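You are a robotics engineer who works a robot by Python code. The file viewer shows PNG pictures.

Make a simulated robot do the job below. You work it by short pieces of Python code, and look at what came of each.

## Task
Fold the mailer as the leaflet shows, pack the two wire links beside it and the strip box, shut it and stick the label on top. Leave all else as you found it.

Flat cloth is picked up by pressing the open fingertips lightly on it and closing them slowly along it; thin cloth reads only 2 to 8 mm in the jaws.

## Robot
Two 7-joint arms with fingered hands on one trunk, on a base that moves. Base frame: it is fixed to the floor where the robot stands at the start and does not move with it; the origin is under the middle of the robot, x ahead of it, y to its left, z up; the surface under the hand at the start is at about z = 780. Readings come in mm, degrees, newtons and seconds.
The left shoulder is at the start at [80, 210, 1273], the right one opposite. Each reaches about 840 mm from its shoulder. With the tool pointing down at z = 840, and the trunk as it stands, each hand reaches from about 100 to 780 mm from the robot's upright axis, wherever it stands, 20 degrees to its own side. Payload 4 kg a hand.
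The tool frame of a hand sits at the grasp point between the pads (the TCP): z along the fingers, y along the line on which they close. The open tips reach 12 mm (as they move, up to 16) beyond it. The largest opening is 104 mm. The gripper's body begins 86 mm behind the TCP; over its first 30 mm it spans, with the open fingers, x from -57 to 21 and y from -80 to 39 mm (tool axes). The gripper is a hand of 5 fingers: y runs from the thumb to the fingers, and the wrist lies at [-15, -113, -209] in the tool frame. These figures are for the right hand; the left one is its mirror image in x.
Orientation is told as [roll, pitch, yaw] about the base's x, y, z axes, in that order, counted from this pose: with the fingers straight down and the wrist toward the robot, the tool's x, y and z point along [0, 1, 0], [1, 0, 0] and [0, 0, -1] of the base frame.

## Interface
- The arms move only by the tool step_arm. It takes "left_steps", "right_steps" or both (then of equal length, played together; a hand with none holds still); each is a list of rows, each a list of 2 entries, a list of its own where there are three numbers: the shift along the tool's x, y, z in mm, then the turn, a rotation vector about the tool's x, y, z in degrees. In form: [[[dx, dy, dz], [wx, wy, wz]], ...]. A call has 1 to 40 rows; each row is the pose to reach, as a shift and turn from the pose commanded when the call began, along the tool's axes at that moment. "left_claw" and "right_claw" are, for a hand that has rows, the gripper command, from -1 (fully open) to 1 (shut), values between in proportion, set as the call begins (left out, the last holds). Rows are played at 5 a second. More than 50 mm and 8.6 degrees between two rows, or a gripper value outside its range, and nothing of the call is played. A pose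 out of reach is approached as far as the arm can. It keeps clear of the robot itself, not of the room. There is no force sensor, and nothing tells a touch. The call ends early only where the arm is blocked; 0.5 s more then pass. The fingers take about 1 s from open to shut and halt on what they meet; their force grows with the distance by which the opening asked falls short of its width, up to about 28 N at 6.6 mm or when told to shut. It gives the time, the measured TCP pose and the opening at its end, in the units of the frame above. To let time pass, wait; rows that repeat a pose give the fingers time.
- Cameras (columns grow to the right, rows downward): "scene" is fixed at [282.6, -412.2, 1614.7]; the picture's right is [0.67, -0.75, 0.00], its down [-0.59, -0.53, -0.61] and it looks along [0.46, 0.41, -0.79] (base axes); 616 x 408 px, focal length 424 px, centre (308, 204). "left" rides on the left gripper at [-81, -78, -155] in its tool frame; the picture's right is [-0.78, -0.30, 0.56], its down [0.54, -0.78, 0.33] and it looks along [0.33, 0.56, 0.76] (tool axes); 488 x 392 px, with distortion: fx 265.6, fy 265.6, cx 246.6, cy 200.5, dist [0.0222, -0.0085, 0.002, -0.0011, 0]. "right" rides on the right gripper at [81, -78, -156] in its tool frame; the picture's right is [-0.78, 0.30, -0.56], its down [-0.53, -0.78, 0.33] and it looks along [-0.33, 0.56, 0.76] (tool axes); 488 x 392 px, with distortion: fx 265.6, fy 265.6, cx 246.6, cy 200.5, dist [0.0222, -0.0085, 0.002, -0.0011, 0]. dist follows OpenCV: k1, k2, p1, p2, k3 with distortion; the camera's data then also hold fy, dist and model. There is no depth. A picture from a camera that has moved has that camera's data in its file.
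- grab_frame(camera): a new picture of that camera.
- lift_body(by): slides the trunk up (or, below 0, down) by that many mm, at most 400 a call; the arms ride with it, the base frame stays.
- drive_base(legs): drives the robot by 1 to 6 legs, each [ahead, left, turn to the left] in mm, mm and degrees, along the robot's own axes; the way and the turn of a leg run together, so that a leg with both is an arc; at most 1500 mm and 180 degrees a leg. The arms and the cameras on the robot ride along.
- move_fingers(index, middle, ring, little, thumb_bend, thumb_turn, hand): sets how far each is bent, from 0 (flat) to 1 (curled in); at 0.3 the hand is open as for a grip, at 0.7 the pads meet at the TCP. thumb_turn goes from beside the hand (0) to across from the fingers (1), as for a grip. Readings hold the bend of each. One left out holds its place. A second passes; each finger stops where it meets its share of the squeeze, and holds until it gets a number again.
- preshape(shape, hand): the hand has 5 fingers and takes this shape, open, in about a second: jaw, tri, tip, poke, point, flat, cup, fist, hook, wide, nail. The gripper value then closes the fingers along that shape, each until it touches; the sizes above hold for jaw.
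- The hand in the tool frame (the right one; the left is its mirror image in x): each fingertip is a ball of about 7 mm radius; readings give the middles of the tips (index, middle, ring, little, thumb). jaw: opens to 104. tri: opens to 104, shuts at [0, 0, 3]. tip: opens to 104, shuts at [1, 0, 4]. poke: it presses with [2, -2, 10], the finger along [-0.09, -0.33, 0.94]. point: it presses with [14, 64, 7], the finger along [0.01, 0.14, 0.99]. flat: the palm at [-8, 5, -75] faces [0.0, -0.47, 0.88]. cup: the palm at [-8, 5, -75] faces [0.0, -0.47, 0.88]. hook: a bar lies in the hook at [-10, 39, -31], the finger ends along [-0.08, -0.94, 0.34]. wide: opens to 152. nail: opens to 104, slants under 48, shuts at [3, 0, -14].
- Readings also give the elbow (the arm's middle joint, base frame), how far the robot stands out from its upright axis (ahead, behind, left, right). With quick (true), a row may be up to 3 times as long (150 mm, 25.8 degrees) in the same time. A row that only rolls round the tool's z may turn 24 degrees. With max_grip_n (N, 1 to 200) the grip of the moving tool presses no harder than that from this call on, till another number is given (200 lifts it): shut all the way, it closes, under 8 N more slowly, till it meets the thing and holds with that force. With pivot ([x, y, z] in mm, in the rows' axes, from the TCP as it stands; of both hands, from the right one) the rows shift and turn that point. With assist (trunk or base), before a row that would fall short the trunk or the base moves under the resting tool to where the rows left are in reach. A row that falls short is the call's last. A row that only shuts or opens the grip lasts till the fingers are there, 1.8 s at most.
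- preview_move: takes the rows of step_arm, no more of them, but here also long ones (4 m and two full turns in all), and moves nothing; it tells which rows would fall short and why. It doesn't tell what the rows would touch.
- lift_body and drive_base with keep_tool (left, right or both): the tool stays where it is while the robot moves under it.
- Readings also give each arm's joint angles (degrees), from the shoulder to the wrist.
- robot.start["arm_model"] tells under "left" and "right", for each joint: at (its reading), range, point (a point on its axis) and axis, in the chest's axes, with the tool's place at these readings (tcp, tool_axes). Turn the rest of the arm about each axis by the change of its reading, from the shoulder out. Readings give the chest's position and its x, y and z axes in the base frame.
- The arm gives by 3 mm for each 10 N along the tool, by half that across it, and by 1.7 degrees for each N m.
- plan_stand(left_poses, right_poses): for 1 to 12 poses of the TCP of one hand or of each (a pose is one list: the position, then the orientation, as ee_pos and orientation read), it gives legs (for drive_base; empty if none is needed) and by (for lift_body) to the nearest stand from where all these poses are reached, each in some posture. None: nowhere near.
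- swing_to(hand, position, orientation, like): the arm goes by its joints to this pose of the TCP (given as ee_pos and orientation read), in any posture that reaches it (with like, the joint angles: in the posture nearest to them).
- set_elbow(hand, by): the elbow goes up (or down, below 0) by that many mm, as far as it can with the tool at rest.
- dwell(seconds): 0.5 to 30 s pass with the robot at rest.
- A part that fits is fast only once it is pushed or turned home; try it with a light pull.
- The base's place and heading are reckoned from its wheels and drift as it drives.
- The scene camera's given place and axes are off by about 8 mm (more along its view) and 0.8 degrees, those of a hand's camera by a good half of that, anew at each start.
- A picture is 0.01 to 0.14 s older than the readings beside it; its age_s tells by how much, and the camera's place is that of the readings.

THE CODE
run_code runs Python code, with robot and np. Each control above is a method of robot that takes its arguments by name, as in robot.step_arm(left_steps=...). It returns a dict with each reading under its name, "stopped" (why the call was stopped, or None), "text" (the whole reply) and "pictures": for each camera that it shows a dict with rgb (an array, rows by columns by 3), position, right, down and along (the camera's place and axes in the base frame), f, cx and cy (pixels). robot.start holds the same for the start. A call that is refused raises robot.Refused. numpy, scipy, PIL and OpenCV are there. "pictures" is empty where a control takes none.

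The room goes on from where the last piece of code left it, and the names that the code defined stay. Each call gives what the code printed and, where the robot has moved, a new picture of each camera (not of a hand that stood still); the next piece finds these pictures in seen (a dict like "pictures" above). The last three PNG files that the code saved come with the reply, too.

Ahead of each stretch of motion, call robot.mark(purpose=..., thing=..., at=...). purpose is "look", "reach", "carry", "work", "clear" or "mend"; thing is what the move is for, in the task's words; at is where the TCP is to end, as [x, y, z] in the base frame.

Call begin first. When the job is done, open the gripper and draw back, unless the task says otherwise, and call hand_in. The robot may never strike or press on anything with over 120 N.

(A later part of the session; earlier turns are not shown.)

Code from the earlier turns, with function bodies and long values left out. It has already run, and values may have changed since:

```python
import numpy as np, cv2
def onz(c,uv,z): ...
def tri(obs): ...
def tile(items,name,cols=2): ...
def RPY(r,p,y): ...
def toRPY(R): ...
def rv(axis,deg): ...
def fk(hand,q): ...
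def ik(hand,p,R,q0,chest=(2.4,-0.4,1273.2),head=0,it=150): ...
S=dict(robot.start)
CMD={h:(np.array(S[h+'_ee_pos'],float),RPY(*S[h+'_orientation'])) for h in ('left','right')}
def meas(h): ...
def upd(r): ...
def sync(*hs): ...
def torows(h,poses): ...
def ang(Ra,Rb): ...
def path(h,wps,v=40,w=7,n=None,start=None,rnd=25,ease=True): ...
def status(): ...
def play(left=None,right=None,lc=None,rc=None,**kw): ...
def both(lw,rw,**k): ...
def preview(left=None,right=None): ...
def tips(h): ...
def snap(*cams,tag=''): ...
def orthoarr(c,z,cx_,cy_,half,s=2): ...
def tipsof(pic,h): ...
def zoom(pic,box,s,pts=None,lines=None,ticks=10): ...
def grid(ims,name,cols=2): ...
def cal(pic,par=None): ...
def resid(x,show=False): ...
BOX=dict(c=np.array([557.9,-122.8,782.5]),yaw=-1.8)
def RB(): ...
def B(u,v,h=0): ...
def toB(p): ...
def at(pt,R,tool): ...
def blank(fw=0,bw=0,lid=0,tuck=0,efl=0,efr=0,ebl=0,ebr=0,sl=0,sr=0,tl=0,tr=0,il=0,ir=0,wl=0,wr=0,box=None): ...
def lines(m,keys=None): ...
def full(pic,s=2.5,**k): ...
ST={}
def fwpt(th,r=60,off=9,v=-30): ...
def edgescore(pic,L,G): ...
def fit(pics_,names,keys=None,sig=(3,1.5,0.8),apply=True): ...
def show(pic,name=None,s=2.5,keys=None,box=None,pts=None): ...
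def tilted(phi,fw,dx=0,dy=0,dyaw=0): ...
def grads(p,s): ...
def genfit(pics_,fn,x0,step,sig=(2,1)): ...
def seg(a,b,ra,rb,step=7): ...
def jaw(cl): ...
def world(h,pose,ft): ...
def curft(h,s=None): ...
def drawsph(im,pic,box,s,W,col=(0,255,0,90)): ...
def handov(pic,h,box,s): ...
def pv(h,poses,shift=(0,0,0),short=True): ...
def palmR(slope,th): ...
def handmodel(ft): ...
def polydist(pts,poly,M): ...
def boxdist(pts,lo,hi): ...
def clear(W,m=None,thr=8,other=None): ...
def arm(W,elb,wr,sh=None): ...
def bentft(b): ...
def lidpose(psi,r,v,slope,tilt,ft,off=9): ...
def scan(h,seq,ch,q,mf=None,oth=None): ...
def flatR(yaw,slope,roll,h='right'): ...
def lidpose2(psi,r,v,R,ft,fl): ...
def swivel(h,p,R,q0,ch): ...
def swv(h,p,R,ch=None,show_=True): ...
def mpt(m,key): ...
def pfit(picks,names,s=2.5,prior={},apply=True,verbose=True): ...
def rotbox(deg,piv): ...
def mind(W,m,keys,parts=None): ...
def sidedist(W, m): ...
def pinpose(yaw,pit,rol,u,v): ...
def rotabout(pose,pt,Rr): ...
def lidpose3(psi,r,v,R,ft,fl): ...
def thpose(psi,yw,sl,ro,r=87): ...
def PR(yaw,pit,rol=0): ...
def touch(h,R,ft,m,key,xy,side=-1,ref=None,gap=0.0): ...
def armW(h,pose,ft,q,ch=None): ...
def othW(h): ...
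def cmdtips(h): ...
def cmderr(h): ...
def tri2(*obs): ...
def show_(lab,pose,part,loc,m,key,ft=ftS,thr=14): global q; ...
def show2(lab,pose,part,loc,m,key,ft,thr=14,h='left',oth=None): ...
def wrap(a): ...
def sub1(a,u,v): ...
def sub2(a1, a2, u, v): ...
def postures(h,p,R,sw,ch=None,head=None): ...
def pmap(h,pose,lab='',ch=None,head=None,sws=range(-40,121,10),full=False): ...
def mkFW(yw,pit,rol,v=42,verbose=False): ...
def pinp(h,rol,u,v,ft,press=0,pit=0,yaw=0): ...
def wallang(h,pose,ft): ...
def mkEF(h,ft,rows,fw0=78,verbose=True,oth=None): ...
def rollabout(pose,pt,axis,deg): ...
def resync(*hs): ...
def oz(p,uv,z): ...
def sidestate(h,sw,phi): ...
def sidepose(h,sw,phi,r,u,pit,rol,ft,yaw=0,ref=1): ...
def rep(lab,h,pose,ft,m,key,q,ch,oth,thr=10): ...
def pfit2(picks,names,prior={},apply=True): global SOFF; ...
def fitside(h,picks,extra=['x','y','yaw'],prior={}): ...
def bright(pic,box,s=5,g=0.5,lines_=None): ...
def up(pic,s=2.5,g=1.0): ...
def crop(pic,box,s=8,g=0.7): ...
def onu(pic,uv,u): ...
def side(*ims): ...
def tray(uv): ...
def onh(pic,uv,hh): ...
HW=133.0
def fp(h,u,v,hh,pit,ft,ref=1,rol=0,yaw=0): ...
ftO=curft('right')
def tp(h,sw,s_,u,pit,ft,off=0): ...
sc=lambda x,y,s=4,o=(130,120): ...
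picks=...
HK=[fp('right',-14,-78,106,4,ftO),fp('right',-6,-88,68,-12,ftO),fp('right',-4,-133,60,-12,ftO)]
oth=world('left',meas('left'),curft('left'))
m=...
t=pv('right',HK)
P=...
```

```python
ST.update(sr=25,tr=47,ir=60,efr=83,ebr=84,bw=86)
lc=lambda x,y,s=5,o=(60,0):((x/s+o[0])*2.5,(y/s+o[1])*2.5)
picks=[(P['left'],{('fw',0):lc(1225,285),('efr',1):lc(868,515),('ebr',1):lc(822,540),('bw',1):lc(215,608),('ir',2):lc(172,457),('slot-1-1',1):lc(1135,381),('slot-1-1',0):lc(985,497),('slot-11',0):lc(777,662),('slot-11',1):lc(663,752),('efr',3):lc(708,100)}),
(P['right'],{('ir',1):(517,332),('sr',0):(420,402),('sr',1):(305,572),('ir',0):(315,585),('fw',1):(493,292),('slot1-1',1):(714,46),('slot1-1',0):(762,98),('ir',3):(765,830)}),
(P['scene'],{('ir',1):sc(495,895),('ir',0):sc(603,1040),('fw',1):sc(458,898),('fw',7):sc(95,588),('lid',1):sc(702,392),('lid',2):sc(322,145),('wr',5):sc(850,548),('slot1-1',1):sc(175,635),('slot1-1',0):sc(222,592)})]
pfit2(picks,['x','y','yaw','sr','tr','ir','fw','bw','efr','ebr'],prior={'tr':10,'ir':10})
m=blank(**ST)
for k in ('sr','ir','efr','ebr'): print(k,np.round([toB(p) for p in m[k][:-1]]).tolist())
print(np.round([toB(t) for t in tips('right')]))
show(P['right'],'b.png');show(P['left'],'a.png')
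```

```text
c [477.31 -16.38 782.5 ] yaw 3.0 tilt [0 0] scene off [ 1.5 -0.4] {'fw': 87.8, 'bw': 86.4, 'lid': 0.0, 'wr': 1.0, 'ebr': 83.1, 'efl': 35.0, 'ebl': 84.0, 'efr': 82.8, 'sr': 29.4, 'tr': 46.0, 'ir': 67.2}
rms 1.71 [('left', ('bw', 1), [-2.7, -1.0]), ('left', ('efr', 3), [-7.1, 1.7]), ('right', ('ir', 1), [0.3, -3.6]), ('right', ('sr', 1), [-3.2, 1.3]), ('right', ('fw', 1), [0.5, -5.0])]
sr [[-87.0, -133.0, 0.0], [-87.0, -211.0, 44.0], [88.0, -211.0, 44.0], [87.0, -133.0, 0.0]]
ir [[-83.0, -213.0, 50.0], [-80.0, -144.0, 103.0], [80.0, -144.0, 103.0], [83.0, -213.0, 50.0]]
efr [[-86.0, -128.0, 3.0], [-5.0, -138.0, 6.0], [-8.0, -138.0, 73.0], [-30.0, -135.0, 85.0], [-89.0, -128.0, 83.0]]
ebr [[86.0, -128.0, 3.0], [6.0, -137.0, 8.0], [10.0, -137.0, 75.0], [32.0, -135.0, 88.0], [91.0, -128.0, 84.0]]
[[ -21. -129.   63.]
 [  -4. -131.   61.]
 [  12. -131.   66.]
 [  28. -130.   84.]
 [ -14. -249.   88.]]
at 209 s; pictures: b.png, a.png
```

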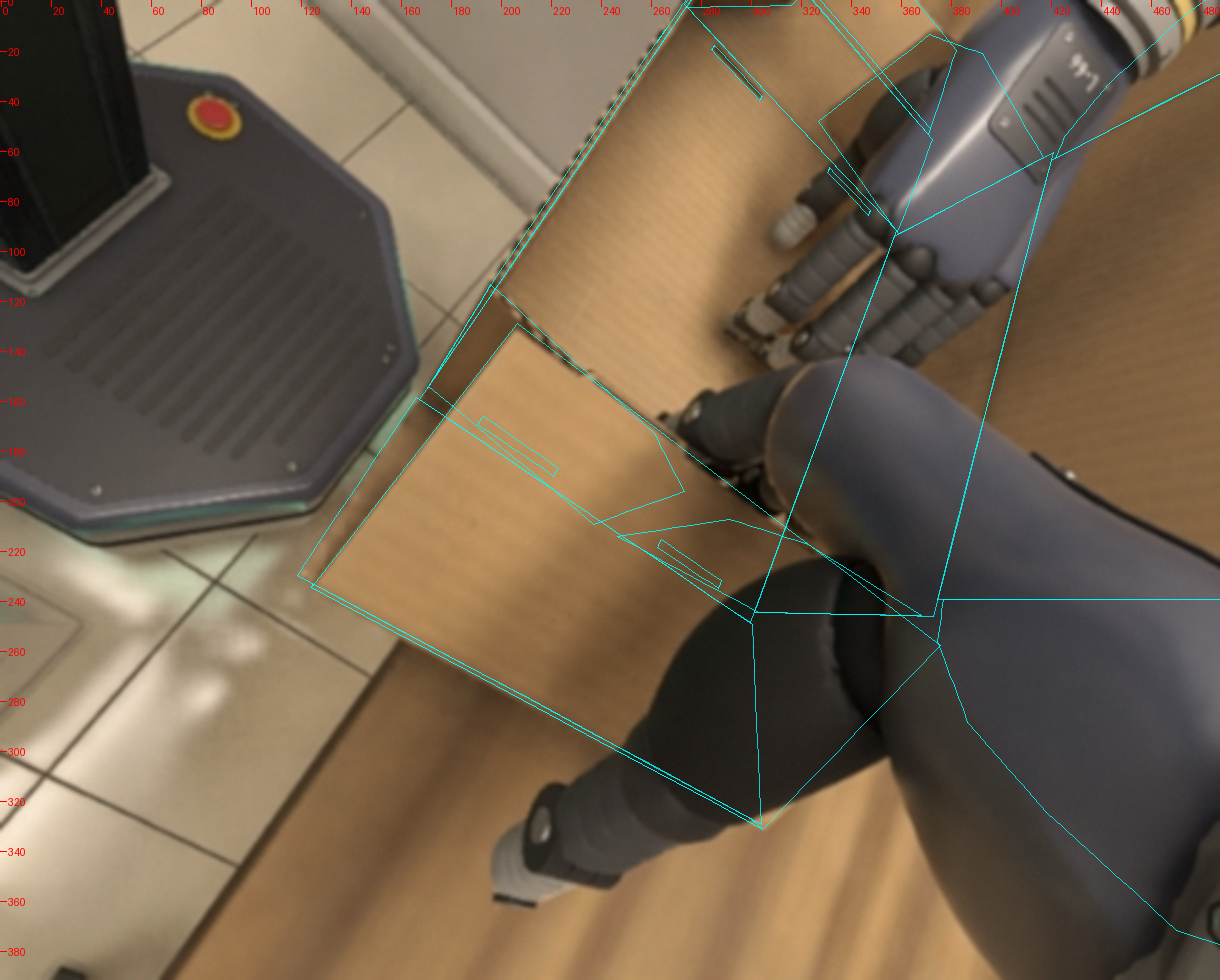

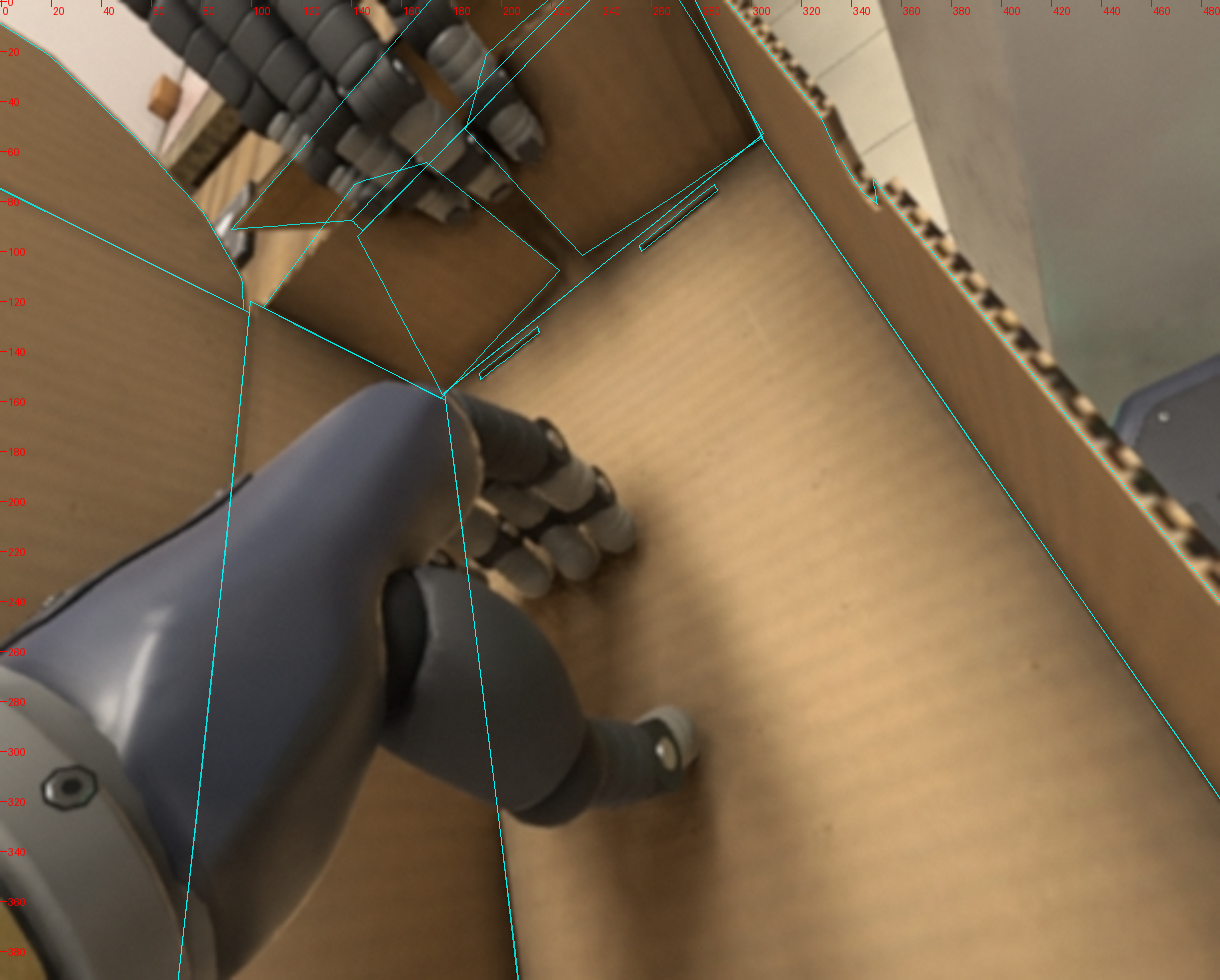

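```python
G=[fp('right',-4,-124,72,-8,ftO),fp('right',-4,-124,99,10,ftO),fp('right',-4,-127,100,25,ftO),fp('right',-4,-125,101,38,ftO)]
m=blank(**ST)
for pose in path('right',G,v=12,w=6,rnd=8):
    W=world('right',pose,ftO)
    print(np.round(toB(pose[0])),clear(W,m,thr=7,other=oth),np.round([toB(pose[0]+pose[1]@t)[1:] for t in ftO[[1,4]]]).tolist())
print(pv('right',G));pmap('right',G[-1])
```

```text
[ -15. -185.   82.] index-efr 0, middle-efr 4, ring-ebr 2, little-ebr 2, little-ir 4 [[-127.0, 68.0], [-243.0, 89.0]]
[ -15. -183.   85.] index-efr 3, middle-efr 7, ring-ebr 4 [[-124.0, 76.0], [-242.0, 89.0]]
[ -15. -183.   88.] index-efr 4, ring-ebr 7 [[-123.0, 83.0], [-242.0, 87.0]]
[ -15. -183.   90.] index-efr 7 [[-123.0, 90.0], [-242.0, 84.0]]
[ -15. -184.   91.]  [[-124.0, 97.0], [-241.0, 80.0]]
[ -15. -183.   88.]  [[-125.0, 99.0], [-240.0, 71.0]]
[ -15. -183.   82.] index-ir 5, ring-ir 6 [[-126.0, 100.0], [-238.0, 60.0]]
[ -15. -182.   78.] index-ir 4, middle-ir 7, ring-ir 5 [[-126.0, 100.0], [-234.0, 51.0]]
[ -15. -180.   74.] index-ir 4, middle-ir 7, ring-ir 5 [[-126.0, 101.0], [-230.0, 43.0]]
[ -15. -177.   70.] index-ir 3, middle-ir 7, ring-ir 4, little-ir 7, thumb-sr 6, thumb-tr 6, thumb-ir 7 [[-125.0, 101.0], [-225.0, 36.0]]
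[ -15. -175.   67.] index-ir 2, middle-ir 6, ring-ir 4, little-ir 6, thumb-sr 5, thumb-tr 5, thumb-ir 6 [[-125.0, 101.0], [-220.0, 30.0]]
every row is in reach
 [ 471. -192.  850.]
    q2q6 -- sw [30, 40, 50, 60, 70, 80, 90, 100] best 50 [-86, -33, 86, 79, 107, -95, -103] [200, -390, 986]
    q2q6 -+ sw [30, 40, 50, 60, 70, 80, 90, 100] best 50 [-86, -33, 86, 79, -73, 95, 77] [200, -390, 986]
    q2q6 +- sw [30, 40, 50, 60, 70, 80, 90, 100] best 80 [87, 60, -113, 81, 139, -80, -113] [224, -460, 1059]
    q2q6 ++ sw [30, 40, 50, 60, 70, 80, 90, 100, 110, 120] best 90 [84, 66, -119, 82, -33, 76, 63] [240, -475, 1086]
at 210 s; pictures: scene
```

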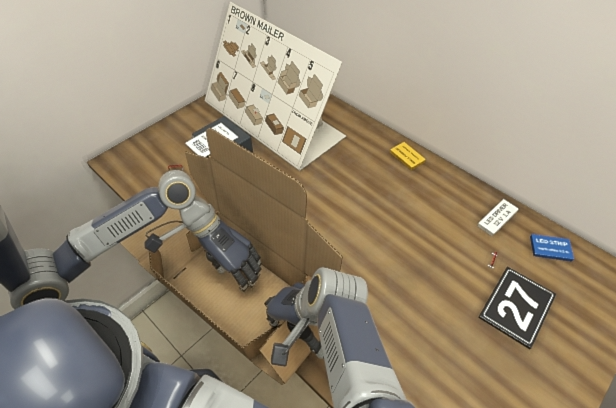

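```python
G[-1]=fp('right',-4,-123,102,37,ftO);G[-2]=fp('right',-4,-126,100,24,ftO)
rows=path('right',G,v=14,w=7,rnd=8)
t=pv('right',rows,short=False);print(t[:900])
if 'every row' in t:
    robot.mark(purpose='reach',thing='mailer: right roll flap, thumb on its fold and fingers on its edge',at=G[-1][0].tolist())
    play(right=rows)
    status();P=snap(tag='lengthwise')
    show(P['left'],'a.png');show(P['right'],'b.png');show(P['scene'],'c.png',s=5,box=(130,200,380,400))
```

```text
every row is in reach
right fingertips at the last pose, as now bent (base frame): [[463.0, -149.0, 875.0], [478.0, -139.0, 885.0], [494.0, -142.0, 887.0], [511.0, -154.0, 902.0], [473.0, -237.0, 815.0]]
left [493.9   4.3 795. ] [  0.5  -0.4 -83.3] err [ 0.9 -2.5  6.6] dang [ 0.7 -0.4  0. ] gap 52.4 q [-32.2, 5.0, 15.8, 96.3, 32.9, -85.2, -65.6] elb [210.7, 200.4, 927.0]
right [ 471.5 -190.1  852.3] [ -0.4 -37.1  93.2] err [0.5 0.1 0.7] dang [ 0.1 -0.3 -0. ] gap 102.1 q [83.0, 57.0, -112.5, 78.3, 136.8, -77.4, -113.3] elb [224.9, -467.5, 1069.4]
t 212.0 chest [132.1, -2.7, 1225.6] [126.8, 1.9, 0.3]
at 214 s; pictures: scene, right, a.png, b.png, c.png
```

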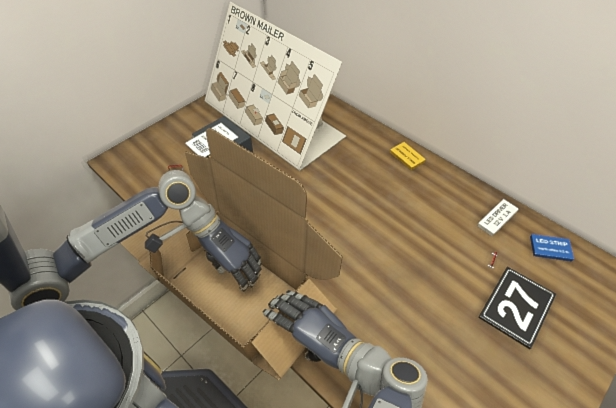

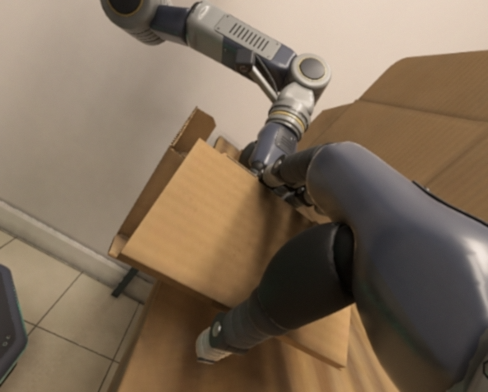

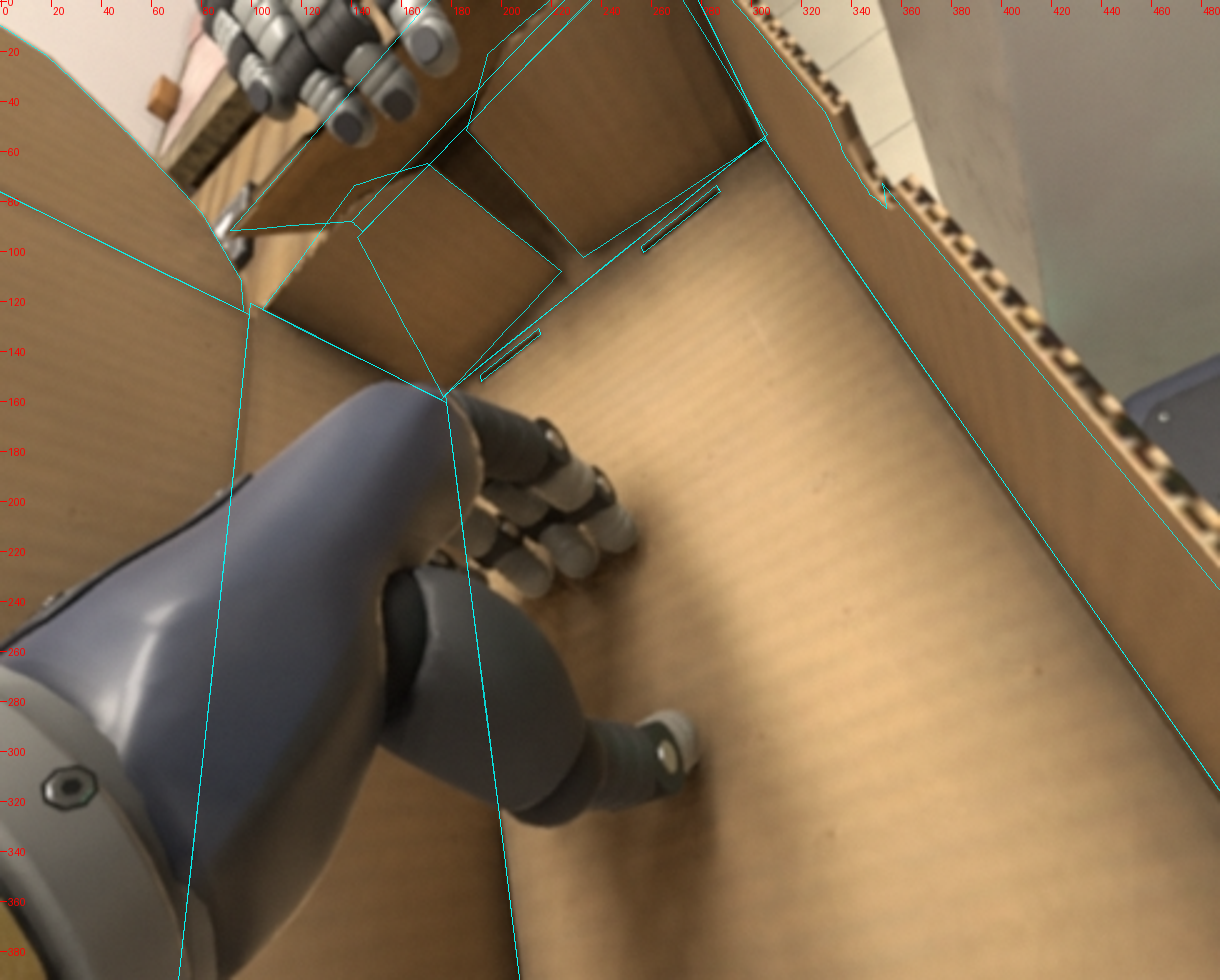

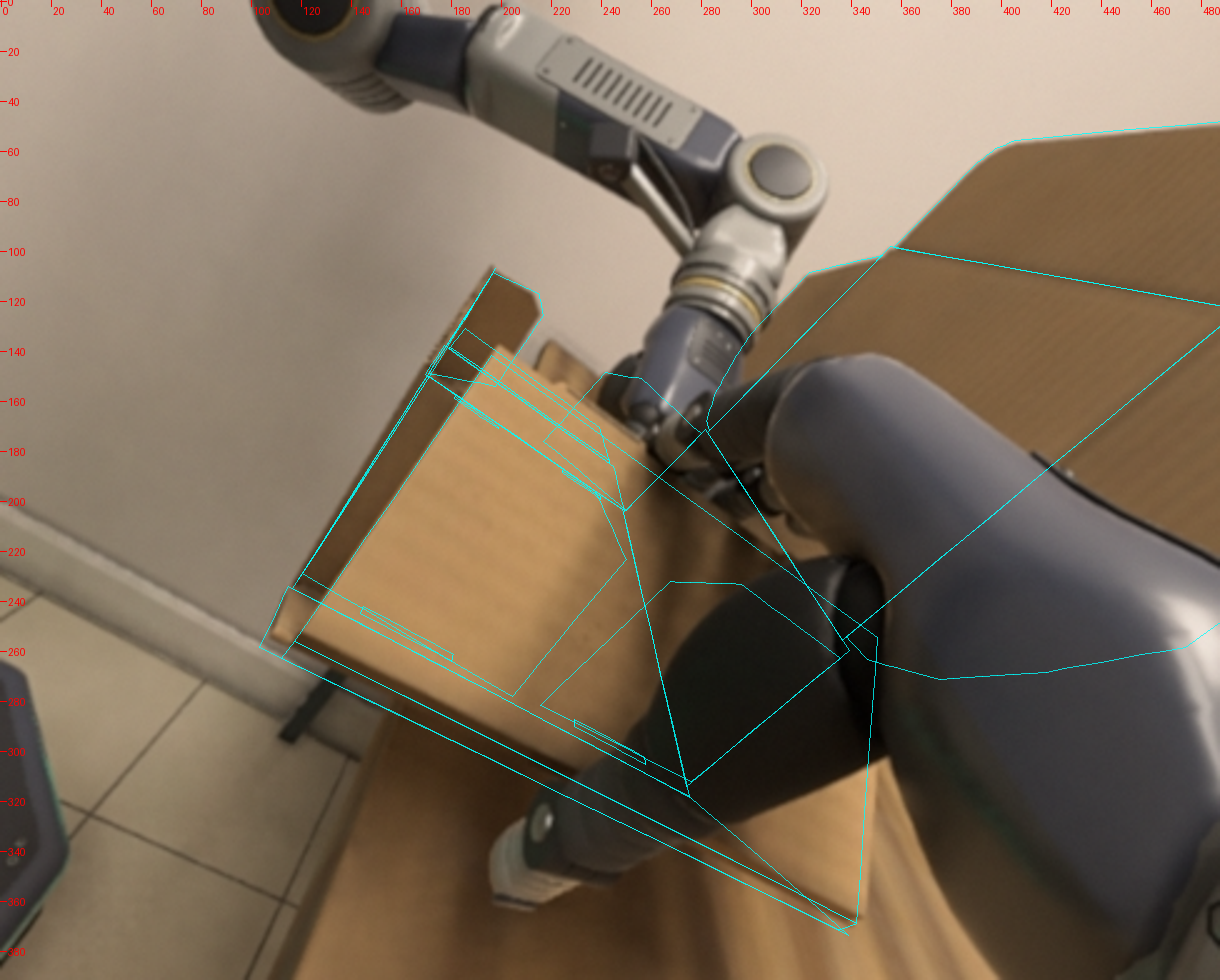

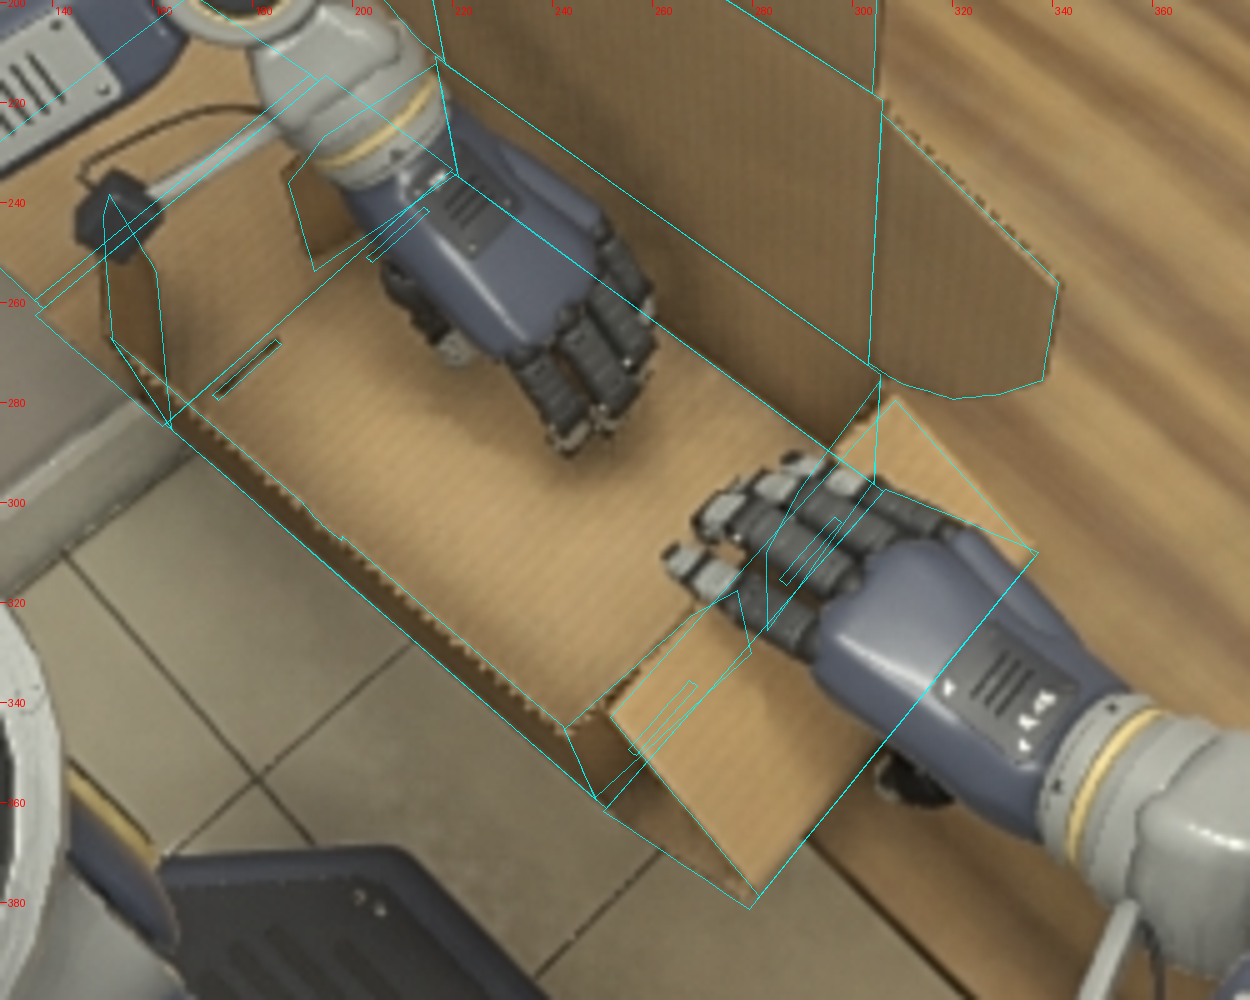

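```python
def corner(h,sw,u=0):
    s=1 if h=='left' else -1;a=np.radians(sw);return B(u,s*(HW+90*np.cos(a)),90*np.sin(a))
p0,R0_=CMD['right'];u0=toB(p0)[0]
ct=(corner('right',32,u0)-p0)@R0_;print(ct)
AR=[at(corner('right',sw,u0),PR(90+BOX['yaw'],pit,0),ct) for sw,pit in ((44,35),(56,32),(68,29),(78,26),(87,24))]
ftG=jaw(-0.8)
for pose,(sw,pit) in zip(AR,((44,35),(56,32),(68,29),(78,26),(87,24))):
    phi=180-sw-pit;m=blank(**{**ST,'sr':sw,'tr':phi*.42,'ir':phi*.58});W=world('right',pose,ftG)
    print(sw,phi,np.round(toB(pose[0])),clear(W,m,thr=5,other=oth))
rows=[CMD['right']]*2+path('right',AR,v=11,w=4,rnd=10)
t=pv('right',rows);print(t,len(rows))
if 'every row' in t:
    robot.mark(purpose='work',thing='mailer: raise the right side wall, flap held high',at=AR[-1][0].tolist())
    play(right=rows,rc=-0.6,max_grip_n=14)
    status();P=snap(tag='wall up 3');print(S['right_fingertips'])
    ST.update(sr=88,tr=30,ir=40,efr=89,ebr=89)
    show(P['left'],'a.png');show(P['right'],'b.png');show(P['scene'],'c.png',s=5,box=(130,200,380,400))
```

```text
[  0.   -41.72  -4.58]
44 101 [ -15. -161.   83.] index-ir -4, middle-ir -0, ring-ir -1, little-ir 1, thumb-sr 2, thumb-tr 2, thumb-ir 5
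56 92 [ -15. -146.   93.] index-ir -4, middle-ir -0, ring-ir -2, little-ir 1, thumb-sr 2, thumb-tr 2
68 83 [ -15. -128.  100.] index-ir -4, middle-ir -1, ring-ir -3, little-ir 1, thumb-sr 2, thumb-tr 2
78 76 [ -15. -112.  102.] index-ir -4, middle-ir -1, ring-ir -3, little-ir 1, thumb-sr 2, thumb-tr 2
87 69 [-15. -98. 103.] index-ir -4, middle-ir -1, ring-ir -3, little-ir 1, thumb-efr 0, thumb-sr 0, thumb-tr 2
every row is in reach 12
left [493.8   4.4 795.1] [  0.5  -0.4 -83.2] err [ 0.8 -2.4  6.7] dang [ 0.7 -0.4  0.1] gap 52.6 q [-32.2, 5.0, 15.9, 96.2, 32.8, -85.1, -65.7] elb [211.7, 201.3, 926.6]
right [ 466.7 -115.4  887.1] [ -0.4 -23.3  92.9] err [-0.4 -0.6  1.9] dang [-0.7 -0.4 -0.2] gap 86.2 q [75.8, 66.2, -114.8, 101.4, 125.7, -53.0, -90.2] elb [264.8, -481.8, 1113.3]
t 217.4 chest [132.0, -4.4, 1226.8] [126.8, 1.9, 0.3]
[[6.5, 44.5, 3.9], [-10.8, 47.2, 3.5], [-26.8, 44.4, -0.1], [-42.3, 46.3, -13.6], [-0.7, -52.7, 3.2]]
at 218 s; pictures: scene, right, a.png, b.png, c.png
```

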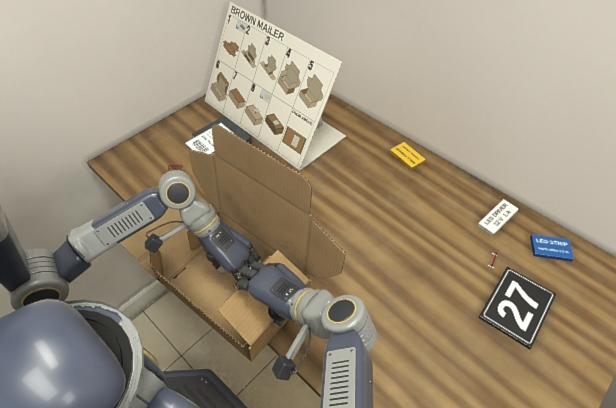

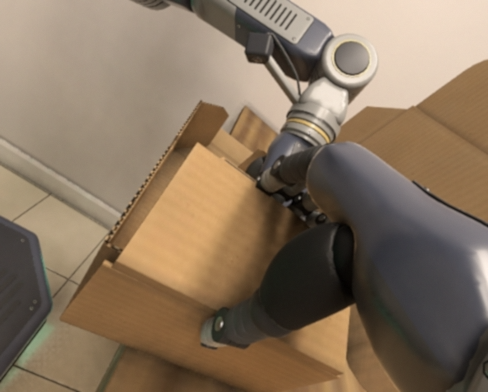

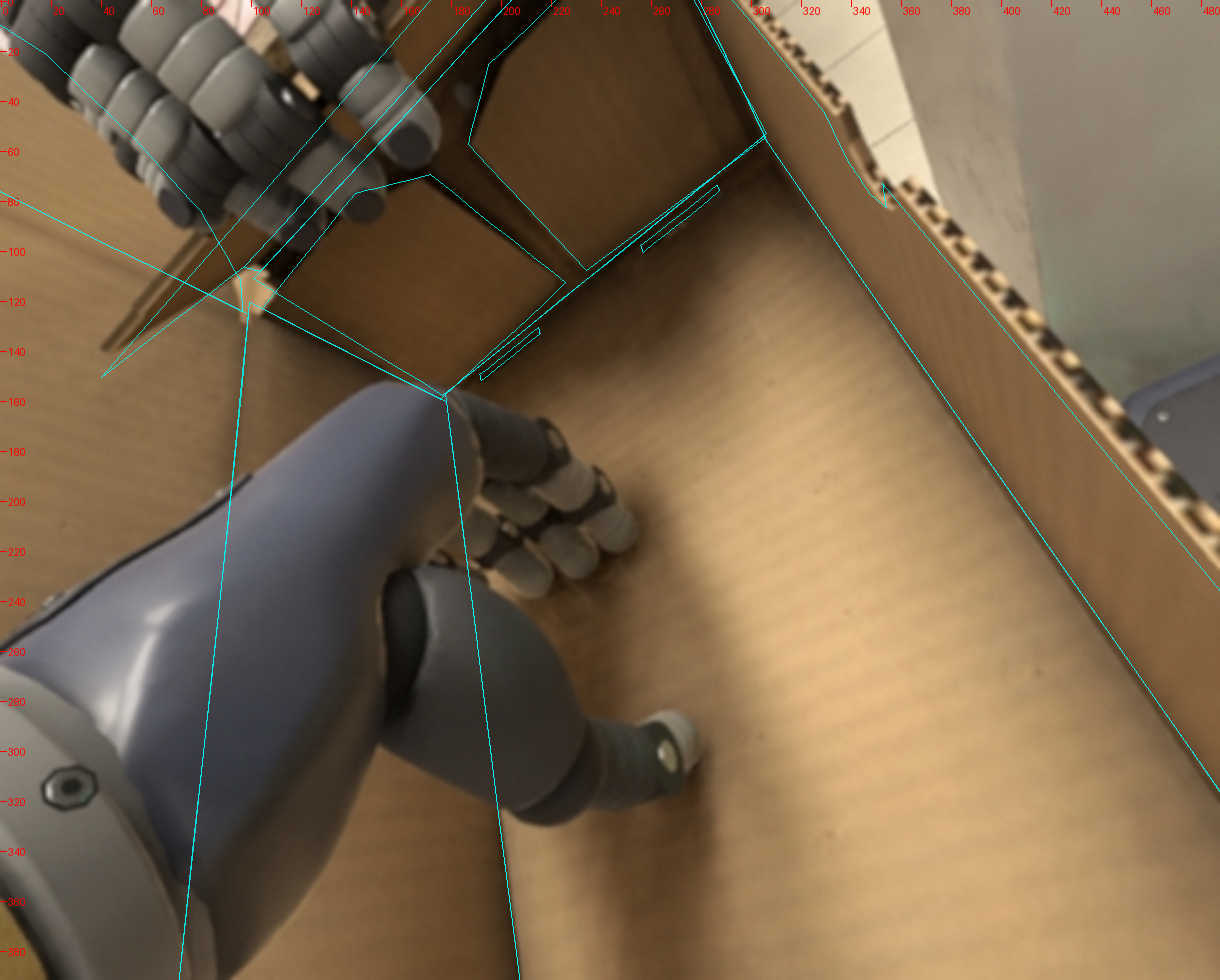

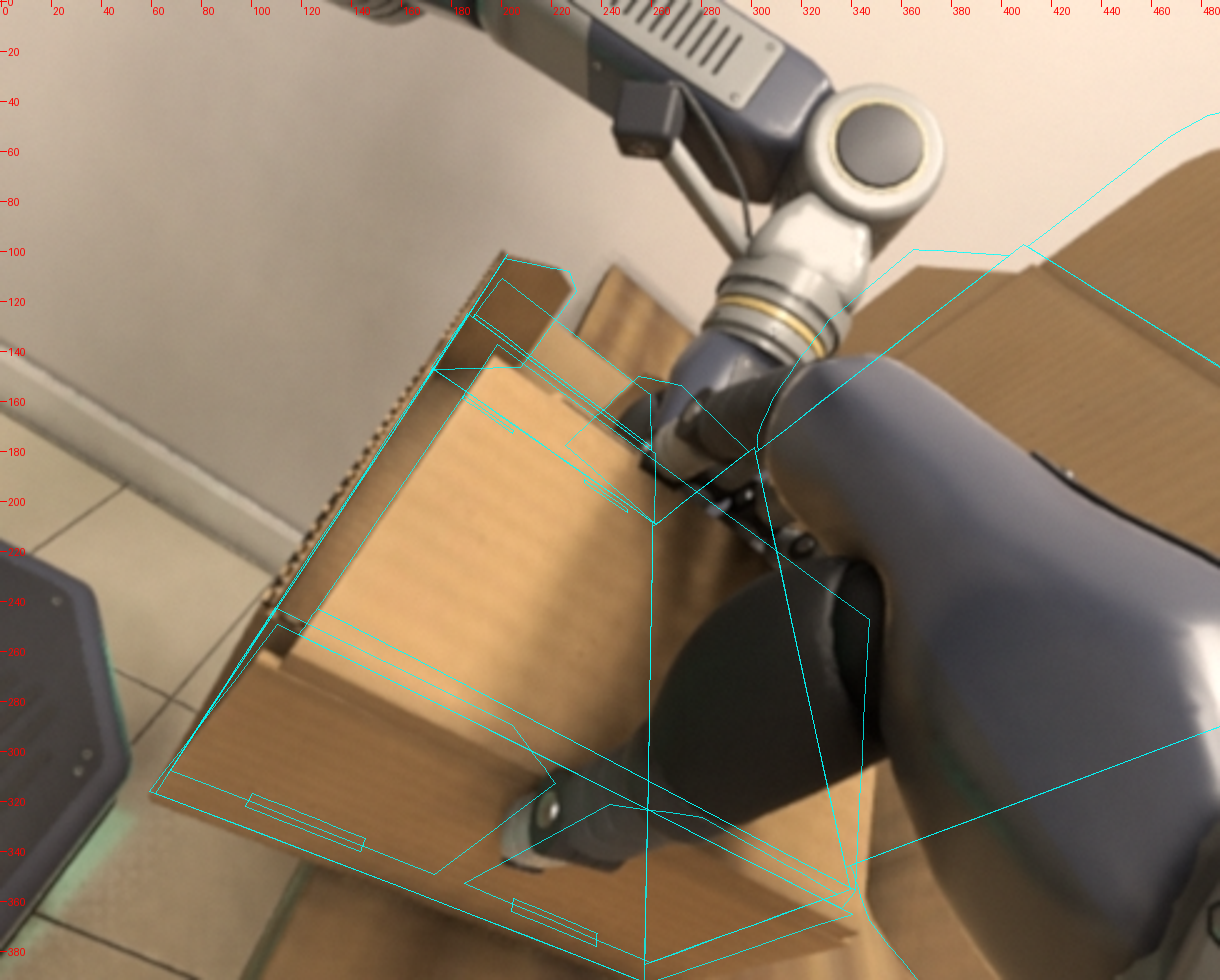

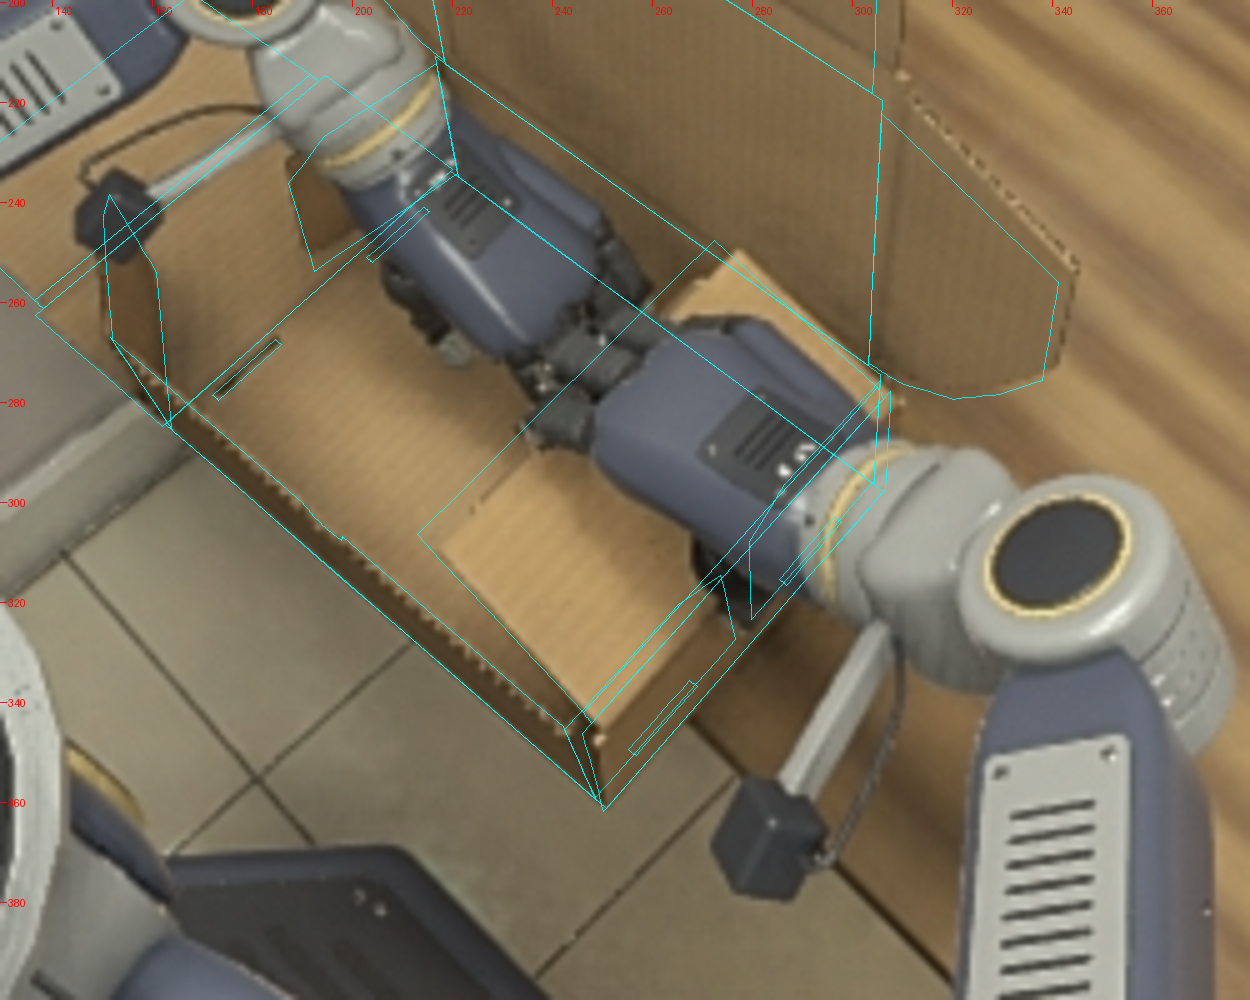

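```python
crop(P['left'],(60,0,340,190),5,0.4).save('a.png')
s5=lambda x,y:sc(x,y,5,(130,200))
picks=[(P['left'],{('fw',0):(765,140),('bw',1):(245,318),('ir',2):(102,348),('slot-1-1',1):(718,192),('slot-1-1',0):(644,249),('slot-11',0):(540,333),('slot-11',1):(483,378)}),
(P['right'],{('ir',1):(495,355),('sr',0):(152,798),('sr',1):(262,655),('ir',0):(293,655),('fw',1):(268,605),('fw',7):(504,254),('sr',2):(856,936),('lid',2):(1040,266)}),
(P['scene'],{('ir',1):s5(440,550),('ir',2):s5(738,250),('sr',1):s5(600,742),('sr',0):s5(604,808),('fw',1):s5(560,732),('fw',7):s5(115,345),('lid',1):s5(900,70),('wr',5):s5(1080,267)})]
pfit2(picks,['x','y','yaw','sr','tr','ir','fw','bw'],prior={'tr':10,'ir':10})
print(np.round([toB(t) for t in tips('right')]))
m=blank(**ST)
for k in ('sr','ir','efr','ebr'): print(k,np.round([toB(p) for p in m[k][:-1]]).tolist())
```

```text
c [477.08 -17.59 782.5 ] yaw 3.3 tilt [0 0] scene off [0.3 0.8] {'fw': 86.5, 'bw': 83.1, 'lid': 0.0, 'wr': 1.0, 'ebr': 89.0, 'efl': 35.0, 'ebl': 84.0, 'efr': 89.0, 'sr': 84.4, 'tr': 2.1, 'ir': 70.7}
rms 1.01 [('left', ('bw', 1), [-1.0, -2.7])]
[[ -22.  -55.  119.]
 [  -5.  -52.  120.]
 [  11.  -57.  122.]
 [  26.  -60.  136.]
 [ -16. -144.   81.]]
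sr [[-88.0, -133.0, 0.0], [-87.0, -142.0, 90.0], [87.0, -142.0, 90.0], [88.0, -133.0, 0.0]]
ir [[-83.0, -142.0, 96.0], [-80.0, -63.0, 130.0], [80.0, -63.0, 130.0], [83.0, -142.0, 96.0]]
efr [[-86.0, -128.0, 3.0], [-5.0, -129.0, 8.0], [-9.0, -129.0, 75.0], [-31.0, -129.0, 86.0], [-91.0, -128.0, 83.0]]
ebr [[86.0, -128.0, 3.0], [6.0, -129.0, 13.0], [14.0, -129.0, 79.0], [37.0, -129.0, 91.0], [96.0, -128.0, 83.0]]
at 218 s; pictures: a.png
```

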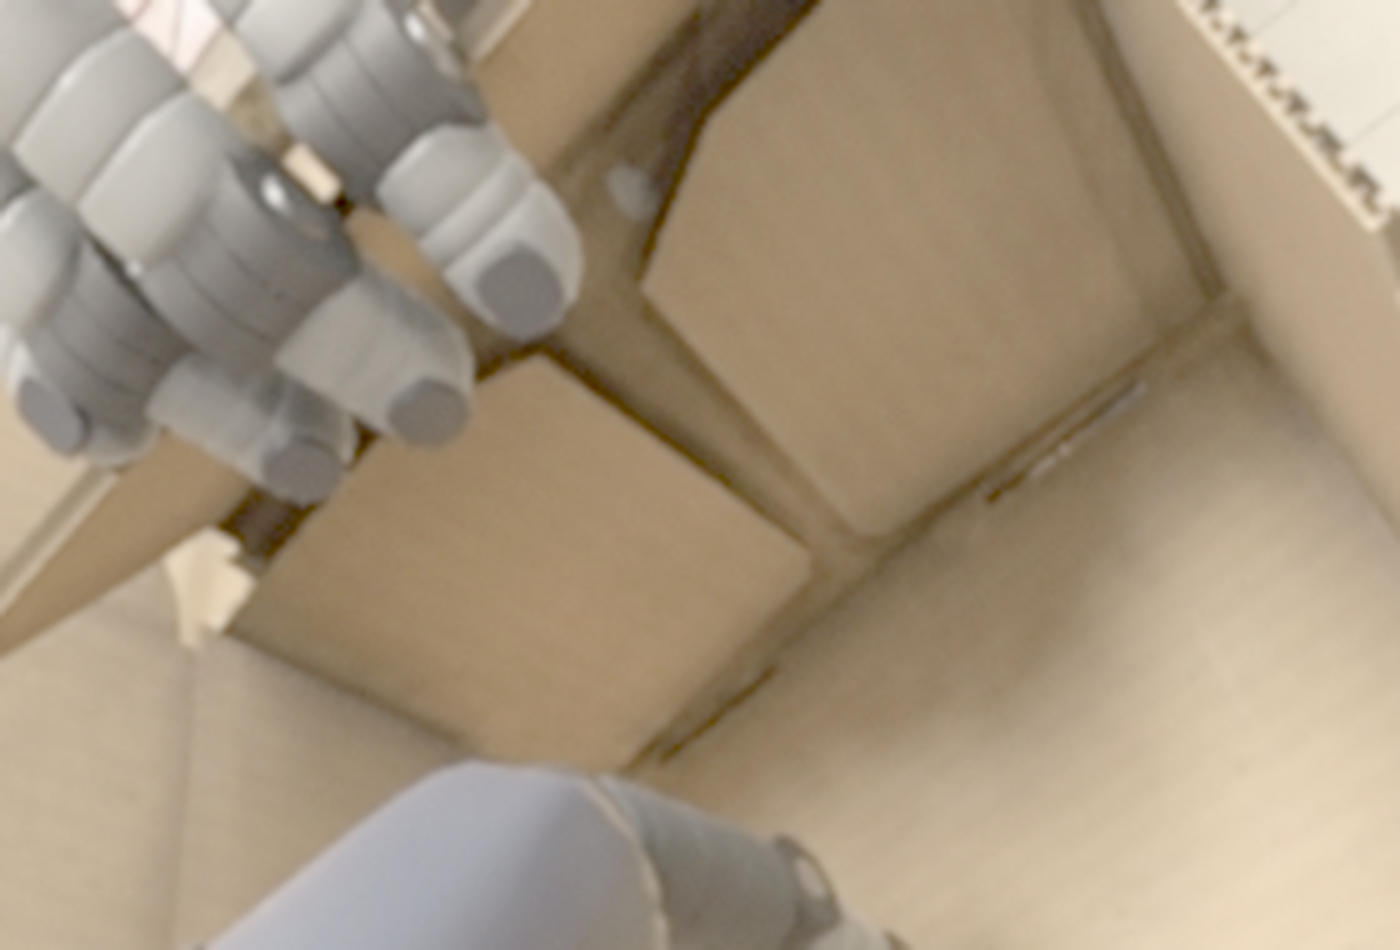

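```python
def th(h,v,hh,pit,cl,u=-16):
    s=1 if h=='left' else -1
    return fp(h,u,s*v,hh,pit,jaw(cl),ref=4)
A1=[th('right',139,80,28,-1),th('right',139,80,36,-1)]
A2=[th('right',139,80,36,-0.5),th('right',139.5,76,31,-0.1),th('right',139.5,66,18,0.1),th('right',139.5,56,6,0.1)]
for pose,cl,phi in zip(A1+A2,(-1,-1,-.5,-.1,.1,.1),(73,73,75,85,105,122)):
    m=blank(**{**ST,'sr':90,'tr':phi-70,'ir':70});W=world('right',pose,jaw(cl))
    print(phi,np.round(toB(pose[0])),clear(W,m,thr=5,other=oth),np.round([toB(pose[0]+pose[1]@t)[1:] for t in jaw(cl)[[1,4]]]).tolist())
t=pv('right',A1+A2);print(t)
if 'every row' in t:
    robot.mark(purpose='work',thing='mailer: roll the right flap over',at=A2[-1][0].tolist())
    play(right=path('right',A1,v=8,w=4,n=4),rc=-1)
    play(right=path('right',A2,v=7,w=4.5,rnd=5),rc=0.1,max_grip_n=14)
    status();P=snap(tag='roll120');print(S['right_fingertips'])
    ST.update(sr=90,tr=52,ir=70)
    crop(P['left'],(60,0,340,190),5,0.4).save('a.png');show(P['right'],'b.png');show(P['scene'],'c.png',s=5,box=(130,200,380,400))
```

```text
73 [-16. -87. 110.] thumb-efr 1, thumb-sr -4, thumb-tr -1, thumb-ir 1 [[-33.0, 134.0], [-139.0, 80.0]]
73 [-16. -92. 117.] thumb-efr 1, thumb-sr -4, thumb-tr 0, thumb-ir 3 [[-42.0, 148.0], [-139.0, 80.0]]
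75 [ -16. -102.  109.] thumb-efr 1, thumb-sr -4, thumb-tr 1 [[-63.0, 133.0], [-139.0, 80.0]]
85 [ -16. -109.   97.] index-ir 3, middle-ir 2, thumb-efr 1, thumb-sr -3, thumb-tr 4 [[-77.0, 112.0], [-139.0, 76.0]]
105 [ -16. -110.   78.] index-ir -7, middle-ir -7, ring-ir -3, thumb-efr 1, thumb-sr -3 [[-80.0, 84.0], [-139.0, 66.0]]
122 [ -16. -109.   62.] index-ir -7, middle-ir -7, ring-ir -6, thumb-efr 1, thumb-sr -3 [[-78.0, 61.0], [-139.0, 56.0]]
every row is in reach
left [493.9   4.8 794.8] [  0.4  -0.5 -83.2] err [ 0.9 -2.   6.4] dang [ 0.5 -0.3  0.1] gap 52.0 q [-32.2, 4.9, 15.8, 96.1, 32.9, -85.0, -65.7] elb [211.7, 201.3, 926.6]
right [ 466.1 -126.4  843.5] [-0.2 -6.  93.6] err [-1.2  0.5 -0.8] dang [ 0.  -0.2  0.3] gap 59.8 q [64.6, 75.0, -121.3, 104.2, 111.5, -40.9, -73.2] elb [325.8, -480.3, 1158.5]
t 222.4 chest [131.7, -2.4, 1227.4] [126.8, 1.9, 0.3]
[[6.9, 26.0, 2.9], [-11.5, 26.9, 2.9], [-26.8, 23.4, -0.3], [-41.8, 26.3, -11.4], [0.4, -40.5, 3.8]]
at 224 s; pictures: scene, right, a.png, b.png, c.png
```

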